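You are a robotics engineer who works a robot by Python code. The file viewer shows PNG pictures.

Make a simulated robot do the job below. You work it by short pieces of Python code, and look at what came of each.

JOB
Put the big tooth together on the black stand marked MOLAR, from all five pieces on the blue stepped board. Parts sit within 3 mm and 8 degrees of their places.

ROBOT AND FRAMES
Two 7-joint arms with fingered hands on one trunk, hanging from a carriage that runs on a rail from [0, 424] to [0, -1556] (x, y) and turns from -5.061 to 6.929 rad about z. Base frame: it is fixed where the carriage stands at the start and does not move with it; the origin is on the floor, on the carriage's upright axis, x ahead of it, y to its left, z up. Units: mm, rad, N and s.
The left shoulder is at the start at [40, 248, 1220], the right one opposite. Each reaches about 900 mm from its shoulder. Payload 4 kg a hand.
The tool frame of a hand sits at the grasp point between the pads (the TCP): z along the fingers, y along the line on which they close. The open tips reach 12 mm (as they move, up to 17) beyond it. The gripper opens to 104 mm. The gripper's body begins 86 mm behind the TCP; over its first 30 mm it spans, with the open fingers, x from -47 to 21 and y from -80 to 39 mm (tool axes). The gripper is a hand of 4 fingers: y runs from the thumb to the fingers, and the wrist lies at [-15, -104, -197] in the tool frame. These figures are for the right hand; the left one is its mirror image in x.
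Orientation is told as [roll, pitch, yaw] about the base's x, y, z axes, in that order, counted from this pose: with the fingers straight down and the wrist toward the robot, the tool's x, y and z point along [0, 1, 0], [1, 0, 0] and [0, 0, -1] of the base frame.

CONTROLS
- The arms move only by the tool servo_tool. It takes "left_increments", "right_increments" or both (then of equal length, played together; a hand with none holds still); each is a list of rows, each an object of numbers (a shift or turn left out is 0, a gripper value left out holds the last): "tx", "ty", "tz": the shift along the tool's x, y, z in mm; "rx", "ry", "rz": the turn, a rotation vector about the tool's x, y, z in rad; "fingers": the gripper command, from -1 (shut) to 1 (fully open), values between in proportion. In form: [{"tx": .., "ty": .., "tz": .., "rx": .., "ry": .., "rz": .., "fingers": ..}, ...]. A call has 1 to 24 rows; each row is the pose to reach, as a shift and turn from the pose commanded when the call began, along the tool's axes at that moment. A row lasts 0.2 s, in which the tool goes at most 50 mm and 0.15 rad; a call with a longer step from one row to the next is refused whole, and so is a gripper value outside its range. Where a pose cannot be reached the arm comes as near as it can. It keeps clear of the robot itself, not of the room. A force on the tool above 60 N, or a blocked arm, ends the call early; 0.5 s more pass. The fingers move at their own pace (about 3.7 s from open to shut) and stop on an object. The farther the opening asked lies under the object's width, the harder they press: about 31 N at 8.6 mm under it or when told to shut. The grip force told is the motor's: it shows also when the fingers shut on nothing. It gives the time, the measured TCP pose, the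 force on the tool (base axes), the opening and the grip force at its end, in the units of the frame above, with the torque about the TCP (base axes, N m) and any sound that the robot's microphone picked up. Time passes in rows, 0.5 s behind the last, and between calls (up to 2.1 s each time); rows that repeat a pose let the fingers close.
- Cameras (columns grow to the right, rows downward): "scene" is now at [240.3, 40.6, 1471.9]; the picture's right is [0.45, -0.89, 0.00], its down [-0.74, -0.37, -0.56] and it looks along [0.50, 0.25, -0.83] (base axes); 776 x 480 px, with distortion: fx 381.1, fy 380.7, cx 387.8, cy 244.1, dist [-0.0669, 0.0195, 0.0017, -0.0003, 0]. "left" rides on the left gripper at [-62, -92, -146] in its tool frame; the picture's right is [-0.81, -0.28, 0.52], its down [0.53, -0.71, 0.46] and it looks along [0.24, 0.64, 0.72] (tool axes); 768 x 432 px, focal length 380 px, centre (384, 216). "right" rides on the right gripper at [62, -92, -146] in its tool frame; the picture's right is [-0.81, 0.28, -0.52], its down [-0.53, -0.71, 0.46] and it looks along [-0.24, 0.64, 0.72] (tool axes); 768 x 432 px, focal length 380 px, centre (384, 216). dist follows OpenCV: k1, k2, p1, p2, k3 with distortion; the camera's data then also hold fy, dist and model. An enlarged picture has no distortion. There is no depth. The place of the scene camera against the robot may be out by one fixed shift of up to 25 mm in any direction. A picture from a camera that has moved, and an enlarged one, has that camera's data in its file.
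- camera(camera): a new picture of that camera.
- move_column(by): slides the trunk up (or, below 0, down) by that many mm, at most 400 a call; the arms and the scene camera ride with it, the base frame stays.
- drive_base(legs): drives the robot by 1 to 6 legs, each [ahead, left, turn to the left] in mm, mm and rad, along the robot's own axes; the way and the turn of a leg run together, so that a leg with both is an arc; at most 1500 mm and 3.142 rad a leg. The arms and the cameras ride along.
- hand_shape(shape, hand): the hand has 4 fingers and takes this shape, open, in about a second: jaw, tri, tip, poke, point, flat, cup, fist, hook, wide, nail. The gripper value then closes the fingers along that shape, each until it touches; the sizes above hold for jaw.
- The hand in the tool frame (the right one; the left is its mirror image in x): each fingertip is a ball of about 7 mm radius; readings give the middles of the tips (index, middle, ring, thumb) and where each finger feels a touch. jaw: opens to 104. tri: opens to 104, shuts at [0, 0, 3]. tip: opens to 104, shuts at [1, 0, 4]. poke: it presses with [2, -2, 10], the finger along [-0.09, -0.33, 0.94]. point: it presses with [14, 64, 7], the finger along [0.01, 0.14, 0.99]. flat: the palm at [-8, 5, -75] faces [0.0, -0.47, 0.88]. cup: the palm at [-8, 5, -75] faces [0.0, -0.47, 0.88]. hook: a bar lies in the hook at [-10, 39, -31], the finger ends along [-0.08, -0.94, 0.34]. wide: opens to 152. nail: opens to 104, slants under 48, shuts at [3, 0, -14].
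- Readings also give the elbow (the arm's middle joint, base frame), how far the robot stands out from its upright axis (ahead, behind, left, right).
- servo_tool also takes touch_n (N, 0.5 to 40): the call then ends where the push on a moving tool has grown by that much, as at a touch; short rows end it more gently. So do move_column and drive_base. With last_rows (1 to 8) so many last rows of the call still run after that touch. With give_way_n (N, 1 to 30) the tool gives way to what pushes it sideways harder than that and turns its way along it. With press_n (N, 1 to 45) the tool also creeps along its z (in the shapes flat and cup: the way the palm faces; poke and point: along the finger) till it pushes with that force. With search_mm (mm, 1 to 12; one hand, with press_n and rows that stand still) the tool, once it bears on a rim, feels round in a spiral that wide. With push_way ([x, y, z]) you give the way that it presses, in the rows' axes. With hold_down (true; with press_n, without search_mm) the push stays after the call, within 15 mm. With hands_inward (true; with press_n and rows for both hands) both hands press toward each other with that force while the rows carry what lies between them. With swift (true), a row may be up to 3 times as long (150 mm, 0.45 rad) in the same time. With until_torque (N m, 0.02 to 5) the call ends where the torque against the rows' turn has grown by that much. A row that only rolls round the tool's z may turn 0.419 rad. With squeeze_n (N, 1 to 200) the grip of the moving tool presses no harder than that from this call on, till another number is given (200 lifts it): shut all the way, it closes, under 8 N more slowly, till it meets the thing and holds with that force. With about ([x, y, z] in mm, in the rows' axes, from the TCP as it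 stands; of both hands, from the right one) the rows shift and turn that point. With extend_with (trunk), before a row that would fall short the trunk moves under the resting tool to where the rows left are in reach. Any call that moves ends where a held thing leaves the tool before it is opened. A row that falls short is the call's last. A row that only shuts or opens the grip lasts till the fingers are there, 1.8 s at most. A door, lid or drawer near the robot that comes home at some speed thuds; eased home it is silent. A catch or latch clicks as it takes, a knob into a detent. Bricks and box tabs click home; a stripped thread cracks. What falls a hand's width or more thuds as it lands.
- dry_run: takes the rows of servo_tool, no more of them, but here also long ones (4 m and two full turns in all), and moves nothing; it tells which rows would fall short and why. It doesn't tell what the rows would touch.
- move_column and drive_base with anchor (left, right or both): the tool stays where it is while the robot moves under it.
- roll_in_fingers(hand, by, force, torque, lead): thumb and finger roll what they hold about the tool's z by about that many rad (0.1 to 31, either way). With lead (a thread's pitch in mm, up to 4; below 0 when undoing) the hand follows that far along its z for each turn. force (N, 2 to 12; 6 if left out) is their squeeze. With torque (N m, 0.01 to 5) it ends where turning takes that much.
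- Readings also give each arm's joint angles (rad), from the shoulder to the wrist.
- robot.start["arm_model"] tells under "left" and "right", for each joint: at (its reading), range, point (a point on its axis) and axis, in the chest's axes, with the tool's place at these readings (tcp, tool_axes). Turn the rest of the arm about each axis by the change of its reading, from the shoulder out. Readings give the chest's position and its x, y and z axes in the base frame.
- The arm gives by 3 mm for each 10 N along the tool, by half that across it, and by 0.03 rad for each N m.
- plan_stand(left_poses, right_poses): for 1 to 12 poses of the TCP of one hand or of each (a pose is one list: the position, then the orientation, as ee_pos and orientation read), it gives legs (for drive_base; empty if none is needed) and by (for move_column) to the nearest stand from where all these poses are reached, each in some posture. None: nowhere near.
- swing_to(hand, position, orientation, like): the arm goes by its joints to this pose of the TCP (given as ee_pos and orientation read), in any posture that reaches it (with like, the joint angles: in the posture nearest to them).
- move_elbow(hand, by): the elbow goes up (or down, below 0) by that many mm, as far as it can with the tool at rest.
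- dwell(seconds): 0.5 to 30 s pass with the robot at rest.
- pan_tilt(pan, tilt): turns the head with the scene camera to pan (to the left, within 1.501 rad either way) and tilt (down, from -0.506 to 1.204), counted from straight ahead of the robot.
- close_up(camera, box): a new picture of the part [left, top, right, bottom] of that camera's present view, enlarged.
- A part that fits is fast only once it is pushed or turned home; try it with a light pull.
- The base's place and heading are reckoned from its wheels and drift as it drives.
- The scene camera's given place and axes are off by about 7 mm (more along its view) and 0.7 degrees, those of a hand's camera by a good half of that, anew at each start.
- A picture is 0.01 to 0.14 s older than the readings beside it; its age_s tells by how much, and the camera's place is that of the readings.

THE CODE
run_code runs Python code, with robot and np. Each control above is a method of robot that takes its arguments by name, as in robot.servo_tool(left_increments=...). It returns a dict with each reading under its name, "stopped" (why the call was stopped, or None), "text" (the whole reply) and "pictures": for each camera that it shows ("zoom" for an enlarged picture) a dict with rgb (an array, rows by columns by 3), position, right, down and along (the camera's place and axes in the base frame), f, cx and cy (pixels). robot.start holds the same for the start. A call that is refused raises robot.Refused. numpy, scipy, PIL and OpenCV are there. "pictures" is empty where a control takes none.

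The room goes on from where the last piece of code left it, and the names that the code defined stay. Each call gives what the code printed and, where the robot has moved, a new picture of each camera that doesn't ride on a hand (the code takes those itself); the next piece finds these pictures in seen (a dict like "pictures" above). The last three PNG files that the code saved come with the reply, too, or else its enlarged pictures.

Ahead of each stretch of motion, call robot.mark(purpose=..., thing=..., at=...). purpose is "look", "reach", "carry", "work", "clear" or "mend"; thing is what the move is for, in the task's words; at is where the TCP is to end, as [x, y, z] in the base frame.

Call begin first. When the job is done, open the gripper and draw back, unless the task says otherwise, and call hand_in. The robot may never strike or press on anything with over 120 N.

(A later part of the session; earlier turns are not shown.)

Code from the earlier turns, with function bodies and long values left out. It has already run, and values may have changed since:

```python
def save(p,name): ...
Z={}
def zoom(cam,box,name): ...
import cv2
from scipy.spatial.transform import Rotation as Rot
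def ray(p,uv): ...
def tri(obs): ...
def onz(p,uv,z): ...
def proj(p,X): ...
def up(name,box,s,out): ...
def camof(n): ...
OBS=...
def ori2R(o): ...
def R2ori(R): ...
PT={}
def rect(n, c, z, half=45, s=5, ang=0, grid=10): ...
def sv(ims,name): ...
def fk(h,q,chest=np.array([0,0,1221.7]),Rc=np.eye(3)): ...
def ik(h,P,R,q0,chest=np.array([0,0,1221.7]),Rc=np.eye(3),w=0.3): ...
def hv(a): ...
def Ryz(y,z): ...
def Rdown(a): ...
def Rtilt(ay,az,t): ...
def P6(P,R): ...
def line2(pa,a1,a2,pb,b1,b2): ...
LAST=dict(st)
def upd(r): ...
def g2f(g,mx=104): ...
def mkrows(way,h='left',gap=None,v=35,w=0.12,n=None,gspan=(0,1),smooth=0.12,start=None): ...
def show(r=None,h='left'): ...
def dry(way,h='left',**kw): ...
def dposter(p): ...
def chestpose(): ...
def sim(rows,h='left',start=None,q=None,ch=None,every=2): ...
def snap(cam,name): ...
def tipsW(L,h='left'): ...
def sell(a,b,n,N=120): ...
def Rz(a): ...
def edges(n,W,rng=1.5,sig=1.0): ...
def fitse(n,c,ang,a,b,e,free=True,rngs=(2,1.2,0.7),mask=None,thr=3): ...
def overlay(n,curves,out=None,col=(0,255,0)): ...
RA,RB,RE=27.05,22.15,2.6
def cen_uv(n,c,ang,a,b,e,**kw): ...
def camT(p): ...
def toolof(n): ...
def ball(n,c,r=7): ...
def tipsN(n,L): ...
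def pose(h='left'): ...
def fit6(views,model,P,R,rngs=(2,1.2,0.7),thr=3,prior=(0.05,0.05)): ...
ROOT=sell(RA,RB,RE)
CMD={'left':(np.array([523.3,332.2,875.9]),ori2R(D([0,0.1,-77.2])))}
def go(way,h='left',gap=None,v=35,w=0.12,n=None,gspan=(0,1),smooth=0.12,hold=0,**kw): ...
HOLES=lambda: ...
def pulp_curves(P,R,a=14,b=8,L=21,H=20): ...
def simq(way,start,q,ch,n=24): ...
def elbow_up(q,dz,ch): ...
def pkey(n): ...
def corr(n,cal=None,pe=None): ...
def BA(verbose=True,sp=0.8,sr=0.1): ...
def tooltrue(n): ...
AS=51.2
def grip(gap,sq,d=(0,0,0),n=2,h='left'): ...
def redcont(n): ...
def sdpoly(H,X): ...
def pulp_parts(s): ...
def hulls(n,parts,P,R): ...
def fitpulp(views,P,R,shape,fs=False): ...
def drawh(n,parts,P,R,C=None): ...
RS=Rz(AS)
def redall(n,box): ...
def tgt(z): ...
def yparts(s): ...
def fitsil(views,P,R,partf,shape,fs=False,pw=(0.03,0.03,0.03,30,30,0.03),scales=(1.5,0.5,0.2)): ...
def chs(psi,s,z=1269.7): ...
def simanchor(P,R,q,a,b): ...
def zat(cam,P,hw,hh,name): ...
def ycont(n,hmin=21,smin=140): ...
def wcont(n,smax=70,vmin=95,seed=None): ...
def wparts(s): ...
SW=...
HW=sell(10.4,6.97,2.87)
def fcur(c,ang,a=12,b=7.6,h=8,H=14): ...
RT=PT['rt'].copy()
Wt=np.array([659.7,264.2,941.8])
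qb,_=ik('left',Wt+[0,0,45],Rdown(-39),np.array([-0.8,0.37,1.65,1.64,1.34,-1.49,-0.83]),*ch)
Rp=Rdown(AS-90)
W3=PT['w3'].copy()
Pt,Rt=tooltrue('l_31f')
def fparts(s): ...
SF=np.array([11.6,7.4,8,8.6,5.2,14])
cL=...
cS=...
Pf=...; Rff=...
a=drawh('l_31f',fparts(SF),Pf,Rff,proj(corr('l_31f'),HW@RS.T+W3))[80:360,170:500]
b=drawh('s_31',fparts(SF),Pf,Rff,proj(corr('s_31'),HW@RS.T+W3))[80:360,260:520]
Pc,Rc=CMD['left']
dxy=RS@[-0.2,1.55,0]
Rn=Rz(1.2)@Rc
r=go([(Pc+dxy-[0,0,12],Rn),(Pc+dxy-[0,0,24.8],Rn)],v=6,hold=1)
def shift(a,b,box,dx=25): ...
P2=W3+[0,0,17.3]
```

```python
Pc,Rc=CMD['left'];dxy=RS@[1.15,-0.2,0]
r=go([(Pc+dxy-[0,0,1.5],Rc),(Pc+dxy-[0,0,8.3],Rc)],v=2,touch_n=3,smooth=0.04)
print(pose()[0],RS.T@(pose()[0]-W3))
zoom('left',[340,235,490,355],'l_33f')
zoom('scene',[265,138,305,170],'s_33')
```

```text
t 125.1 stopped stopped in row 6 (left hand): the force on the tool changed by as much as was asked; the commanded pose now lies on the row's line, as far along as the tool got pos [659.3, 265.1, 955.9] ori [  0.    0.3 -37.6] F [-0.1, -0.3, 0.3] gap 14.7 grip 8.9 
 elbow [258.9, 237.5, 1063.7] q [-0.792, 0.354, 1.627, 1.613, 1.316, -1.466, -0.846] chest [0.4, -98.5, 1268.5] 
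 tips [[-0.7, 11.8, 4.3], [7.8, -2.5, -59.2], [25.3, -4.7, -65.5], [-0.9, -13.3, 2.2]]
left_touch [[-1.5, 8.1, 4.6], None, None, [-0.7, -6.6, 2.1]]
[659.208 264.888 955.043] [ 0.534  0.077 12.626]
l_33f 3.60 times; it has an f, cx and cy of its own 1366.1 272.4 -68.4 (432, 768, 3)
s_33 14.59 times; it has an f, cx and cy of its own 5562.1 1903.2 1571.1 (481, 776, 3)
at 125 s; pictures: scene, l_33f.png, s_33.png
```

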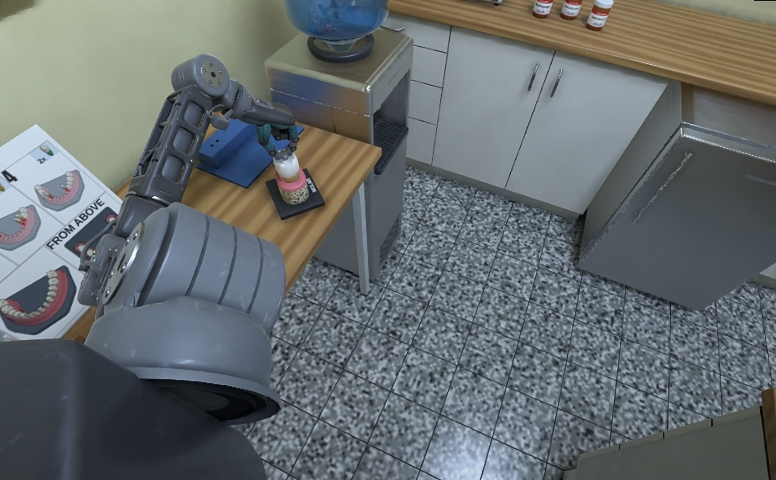

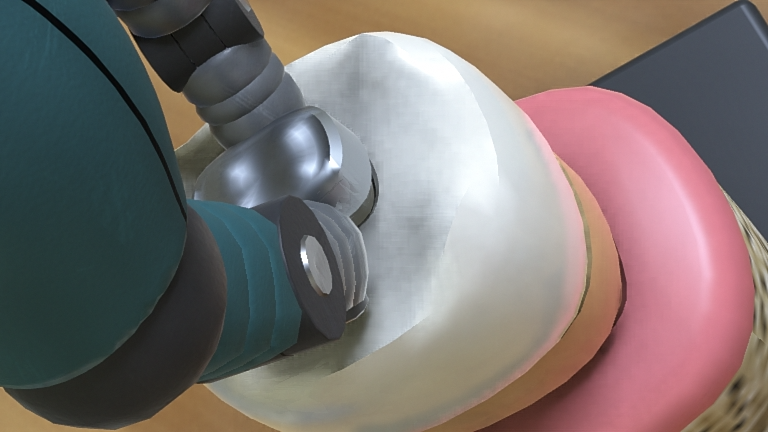

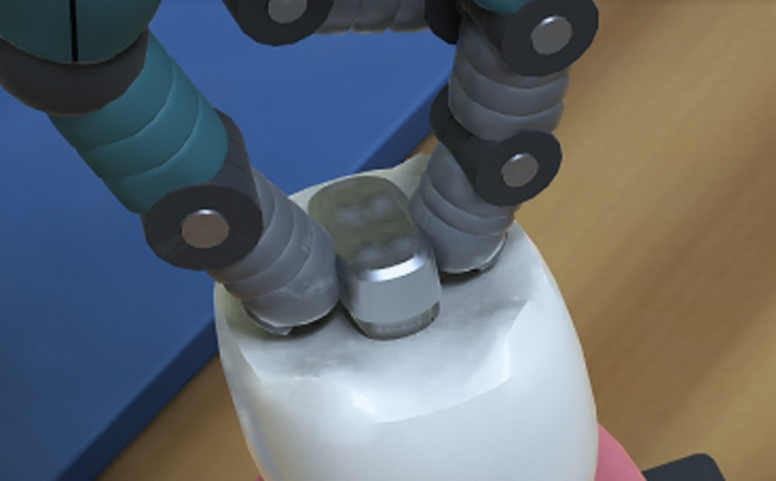

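```python
Pc,Rc=CMD['left']
r=go([(Pc+RS@[-0.4,0,-1.8],Rc)],n=2,hold=2)
print(r.get('left_mean force'),r['left_wrist_torque'],RS.T@(pose()[0]-W3))
zoom('left',[340,235,490,355],'l_34f')
zoom('scene',[265,138,305,170],'s_34')
```

```text
t 126.1 stopped None pos [659.4, 265.5, 955.6] ori [  0.1  -0.1 -37.7] F [-0.3, -1.6, 3.7] gap 14.8 grip 9.3 
 elbow [260.0, 235.1, 1064.2] q [-0.791, 0.351, 1.628, 1.613, 1.318, -1.464, -0.853] chest [0.7, -98.5, 1268.5] 
 tips [[-0.5, 11.8, 2.9], [7.8, -2.5, -59.2], [25.3, -4.7, -65.5], [-0.9, -13.3, 2.2]]
left_touch [[-1.7, 8.8, 6.0], None, None, [-0.9, -5.8, 1.9]]
[-0.51, -0.98, 4.01] [-0.05, -0.02, 0.0] [ 1.13   0.166 13.074]
l_34f 3.60 times; it has an f, cx and cy of its own 1366.1 272.4 -68.4 (432, 768, 3)
s_34 14.59 times; it has an f, cx and cy of its own 5562.1 1903.2 1571.1 (481, 776, 3)
at 126 s; pictures: scene, l_34f.png, s_34.png
```

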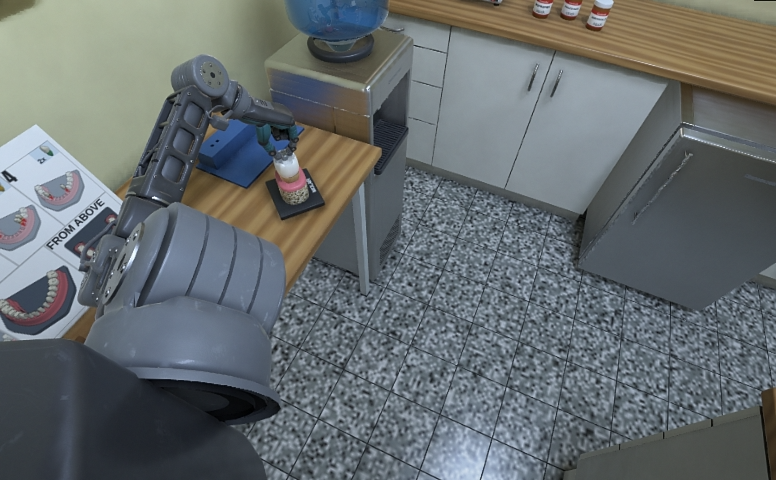

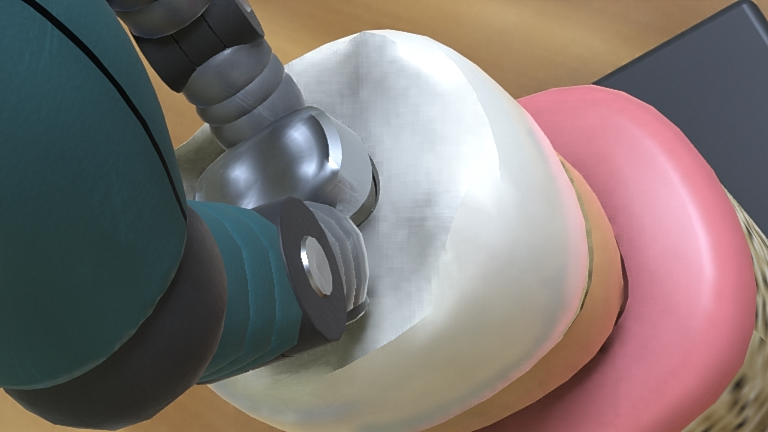

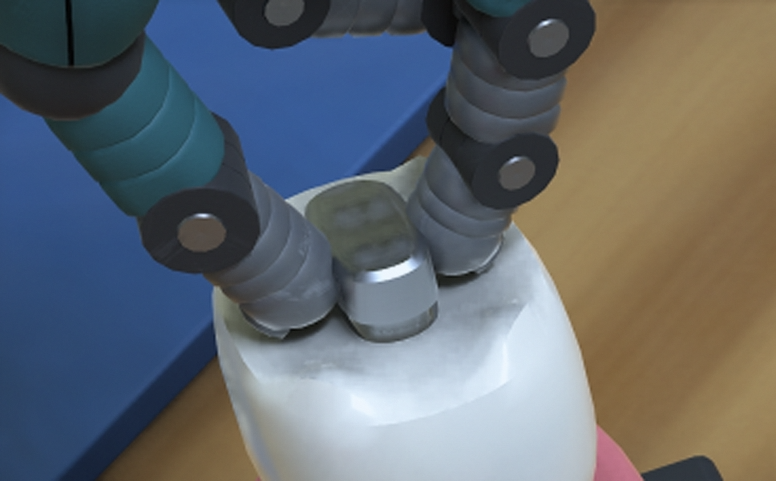

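```python
robot.mark(purpose='clear',thing='grey filling of the big tooth',at=[659,265,956])
r=grip(22,9,RS@[-0.3,0,1.6],n=2)
zoom('left',[340,235,490,355],'l_35f')
zoom('scene',[265,138,305,170],'s_35')
sv([drawh('l_35f',fparts(SF),W3+[0,0,8],RS),drawh('s_35',fparts(SF),W3+[0,0,8],RS)[:432]],'a.png')
```

```text
t 127.0 stopped None pos [658.9, 266.0, 954.8] ori [  0.    0.1 -37.6] F [-0.4, -0.6, 0.9] gap 21.5 grip 0.1 
 elbow [259.2, 236.5, 1062.0] q [-0.792, 0.353, 1.627, 1.614, 1.316, -1.466, -0.85] chest [0.4, -98.4, 1268.5] 
 tips [[0.0, 15.6, 3.1], [7.8, -2.5, -59.2], [25.3, -4.7, -65.5], [-0.3, -16.0, 2.0]]
[[-2.6, 17.4, 11.7], None, None, None] None
l_35f 3.60 times; it has an f, cx and cy of its own 1366.1 272.4 -68.4 (432, 768, 3)
s_35 14.59 times; it has an f, cx and cy of its own 5562.1 1903.2 1571.1 (481, 776, 3)
at 127 s; pictures: scene, l_35f.png, s_35.png, a.png
```

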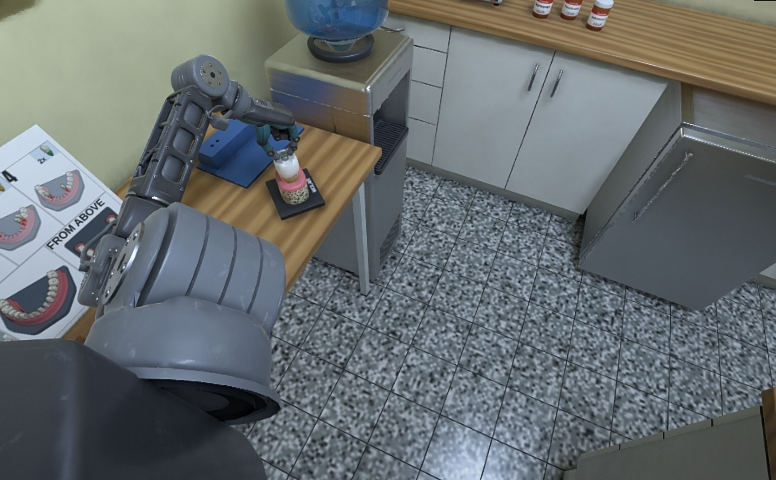

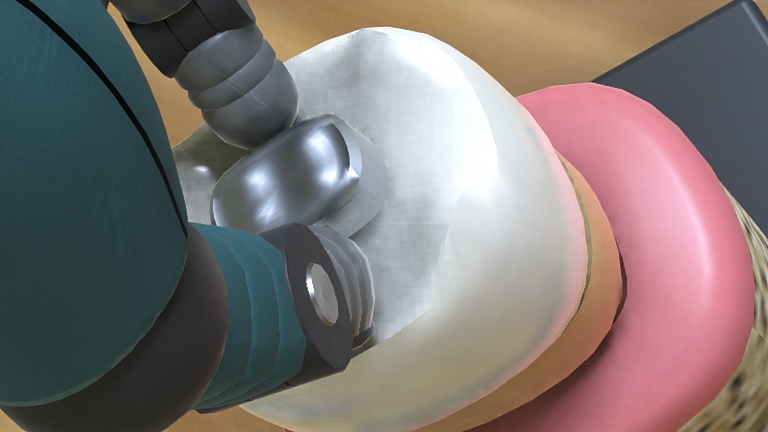

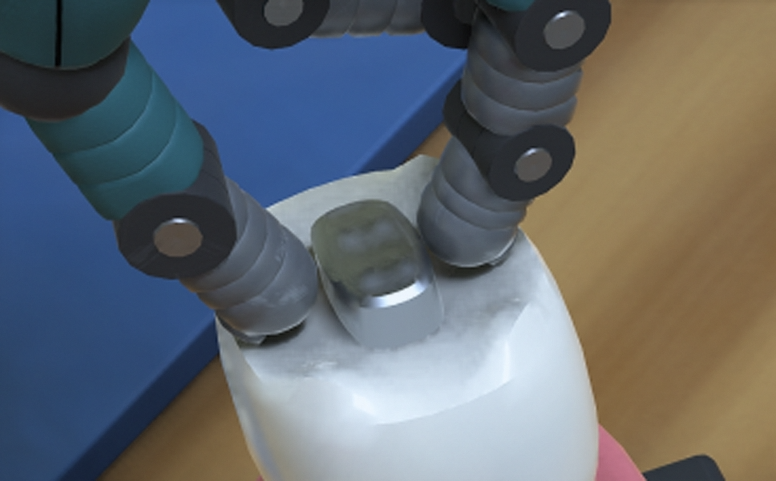

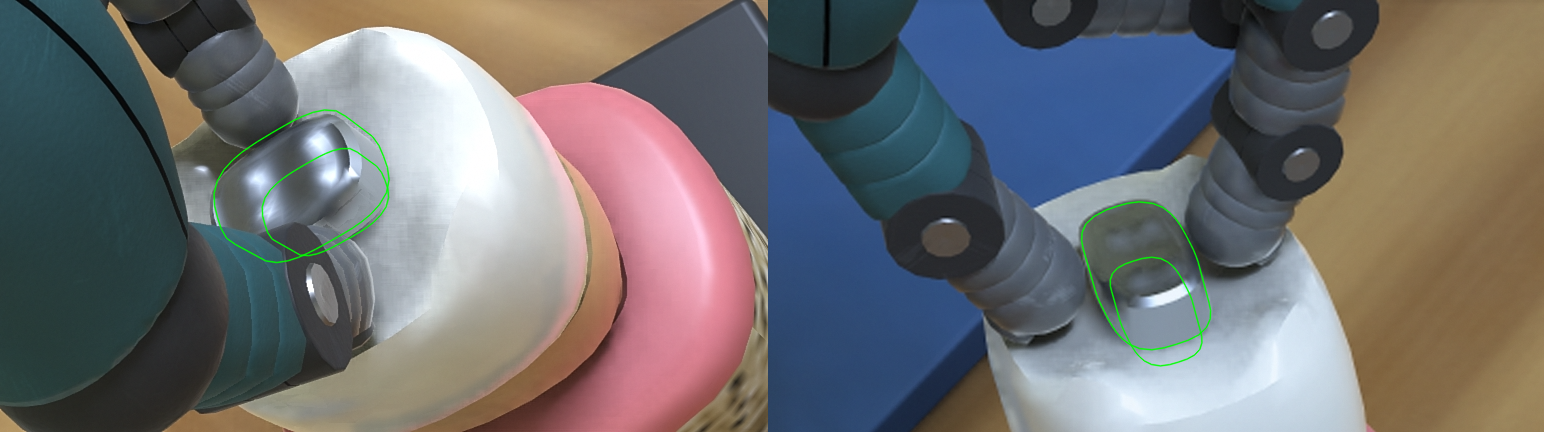

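```python
Pc,Rc=CMD['left'];Pe=Pc+[0,0,60]-55*Rc[:,1]+30*Rc[:,0]
robot.mark(purpose='clear',thing='big tooth on the MOLAR stand',at=[float(v) for v in Pe.round()])
r=go([(Pc+[0,0,35],Rc),(Pe,Rc)],v=14,gap=75,gspan=(0.2,1),smooth=0.08)
zat('left',RT+[0,0,10],85,70,'l_36')
zoom('scene',[255,135,335,220],'s_36')
print(fitse('l_36',RT,AS,RA,RB,RE,free=False,rngs=(1.2,0.7),thr=2,mask=lambda E:E[:,1]>proj(corr('l_36'),RT)[0,1]+20))
ims=[]
for n in('l_36','s_36'):
    parts=[p for p in wparts(SW)]+[fparts(SF)[0]+[0,0,43.2]]
    ims.append(drawh(n,parts,RT,RS,proj(corr(n),ROOT@RS.T+RT))[:432])
sv(ims,'a.png')
```

```text
t 129.4 stopped None pos [634.8, 323.1, 1013.7] ori [  0.    0.1 -37.6] F [0.1, 0.0, -0.1] gap 72.4 grip 0.0 
 elbow [257.4, 258.3, 1095.3] q [-0.901, 0.387, 1.798, 1.534, 1.415, -1.588, -0.908] chest [0.4, -98.4, 1268.5] 
 tips [[0.6, 43.9, 4.2], [8.8, -4.6, -47.1], [25.2, -7.1, -55.6], [-0.4, -44.9, 2.9]]
l_36 3.09 times; it has an f, cx and cy of its own 1171.0 137.1 129.6 (432, 768, 3)
s_36 5.55 times; it has an f, cx and cy of its own 2114.4 908.2 615.0 (481, 776, 3)
(array([660.414, 263.35 ,  53.522,  27.05 ,  22.15 ,   2.601]), 0.09, 44)
at 129 s; pictures: scene, l_36.png, s_36.png, a.png
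```

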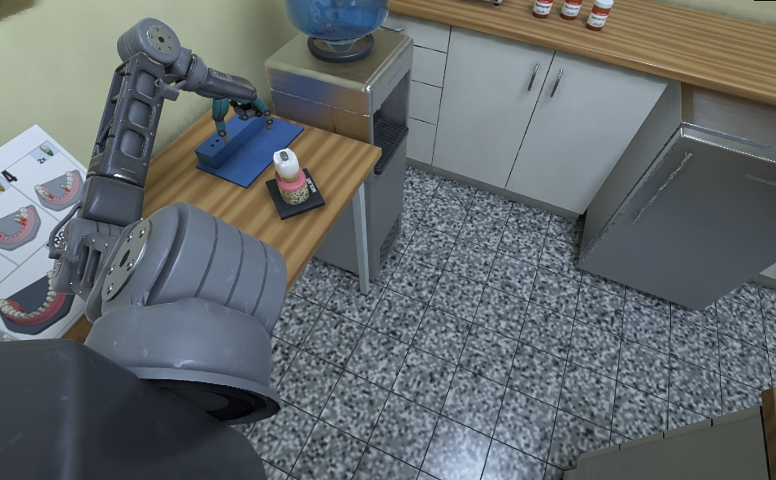

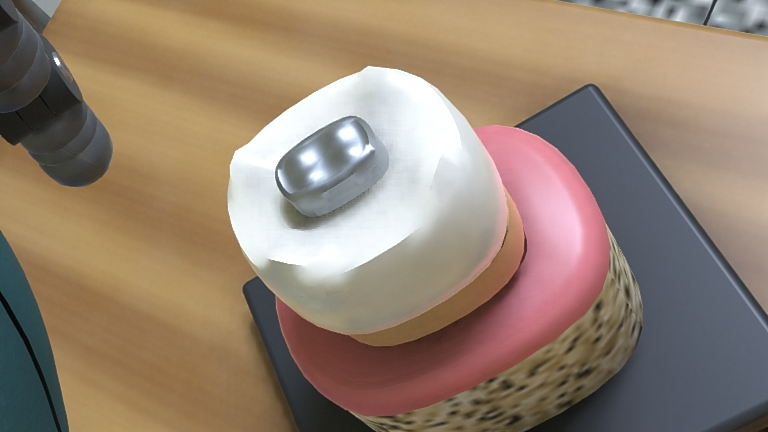

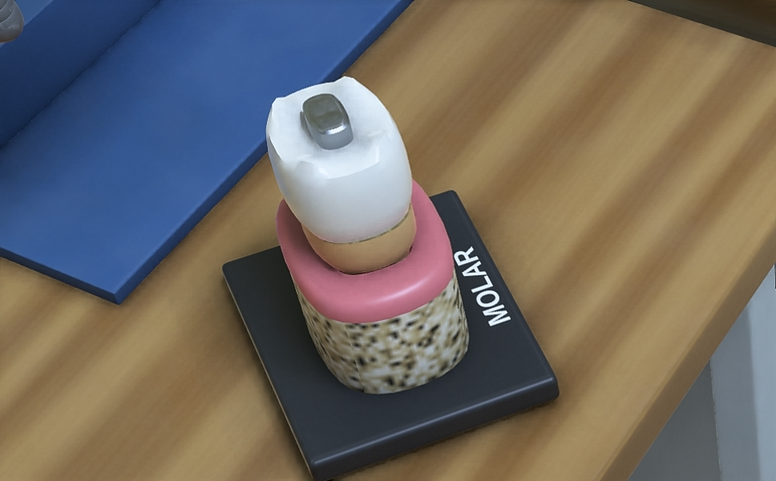

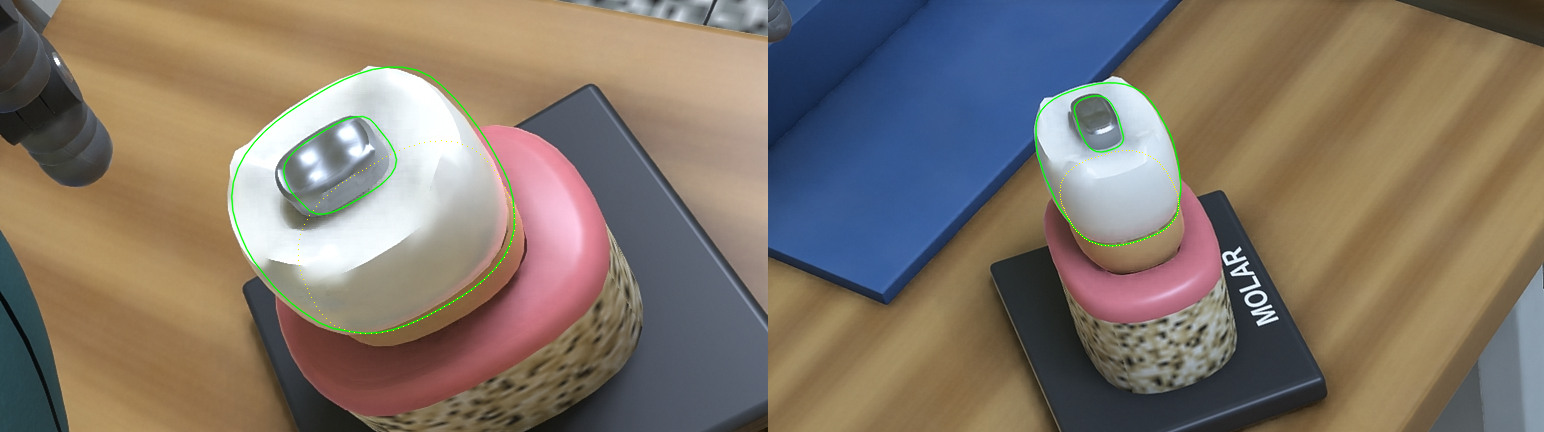

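```python
zat('left',RT-[0,0,40],150,120,'l_37')
zat('left',RT+[0,0,40],35,28,'l_37f');zat('scene',RT+[0,0,25],24,22,'s_37f')
for k in('pc1','pc2','pc3','pc4'):print(k,PT[k],proj(corr('l_37'),PT[k]),proj(corr('s_36'),PT[k]))
print(np.mean([PT['pc%d'%i] for i in(1,2,3,4)],0),(PT['holeF']+PT['holeN'])/2,PT['rt'],PT['w3'])
```

```text
l_37 1.80 times; it has an f, cx and cy of its own 683.1 200.4 122.4 (432, 768, 3)
l_37f 7.71 times; it has an f, cx and cy of its own 2927.4 -109.7 131.1 (432, 768, 3)
s_37f 10.64 times; it has an f, cx and cy of its own 4053.9 1492.3 1134.9 (481, 776, 3)
pc1 [575.903 246.826 833.558] [[600.407 275.153]] [[310.59  468.458]]
pc2 [660.542 180.109 833.725] [[467.295  98.824]] [[553.902 379.335]]
pc3 [656.749 346.48  833.715] [[337.896 400.63 ]] [[222.538 266.235]]
pc4 [740.282 278.658 833.65 ] [[264.627 215.706]] [[453.02  191.877]]
[658.369 263.018 833.662] [658.447 263.066 889.215] [658.814 263.247 907.395] [658.933 264.424 942.417]
at 129 s; pictures: l_37.png, l_37f.png, s_37f.png
```

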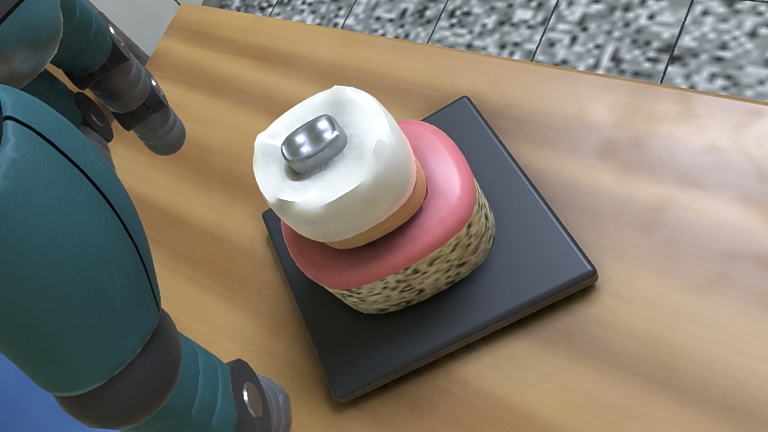

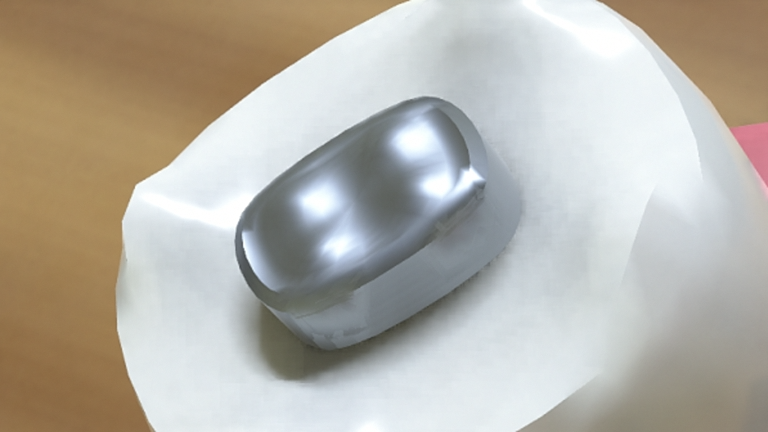

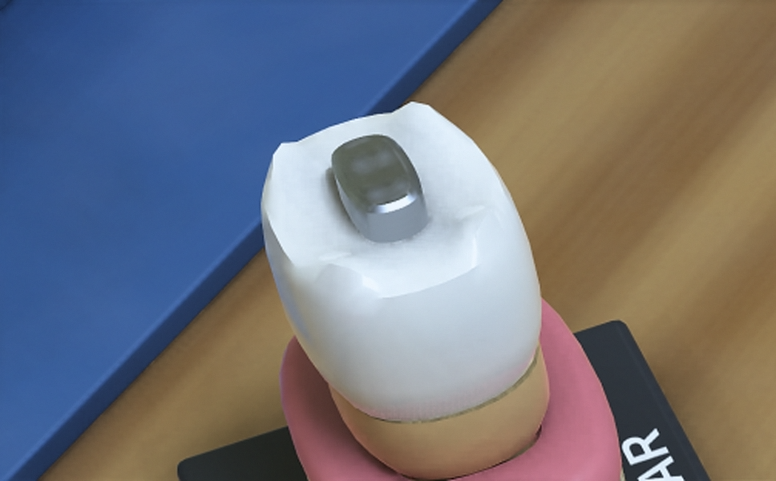

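```python
OBS['pc1']+=[('l_37',(597,273))];OBS['pc2']+=[('l_37',(466,97)),('s_36',(556,380))];OBS['pc3']+=[('l_37',(336,397)),('s_36',(223,266))];OBS['pc4']+=[('l_37',(263,213)),('s_36',(453,191))]
OBS['tc'].append(('l_37',(182,4)))
BA(False)
SC=(PT['holeF']+PT['holeN'])/2
cL=np.array([(235,243),(239,220),(251,200),(275,178),(310,152),(350,127),(390,106),(412,97),(432,96),(450,103),(468,117),(520,208),(517,228),(500,254),(465,284),(420,313),(375,336),(335,349),(315,346),(270,308),(245,275)],float)
cS=np.array([(331,160),(336,147),(350,138),(368,134),(388,135),(400,144),(412,163),(421,185),(427,218),(419,232),(400,240),(380,242),(366,237),(354,224),(340,195)],float)
Pf,Rff,_=fitsil([('l_37f',cL),('s_37f',cS)],W3+[0,0,8],RS,fparts,SF,False,pw=(0.03,0.03,0.03,0.2,0.2,0.05),scales=(1,0.4))
for k,P in(('root top',PT['rt']),('crown pocket',PT['w3']),('filling',Pf)):print(k,RS.T@(P-SC))
print(np.degrees(Rot.from_matrix(RS.T@Rff).as_rotvec()))
```

```text
res 0.14 [659.06 264.77 951.13] [-0.3 -0.7 52.9] [11.6  7.4  8.   8.6  5.2 14. ]
root top [ 0.3   -0.114 18.287]
crown pocket [ 1.293  0.539 53.336]
filling [ 1.671  0.771 62.056]
[-0.265 -0.741  1.736]
at 129 s; pictures: none, as the robot has not moved
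```

Request:
hand_in()

```text
Handed in.
```

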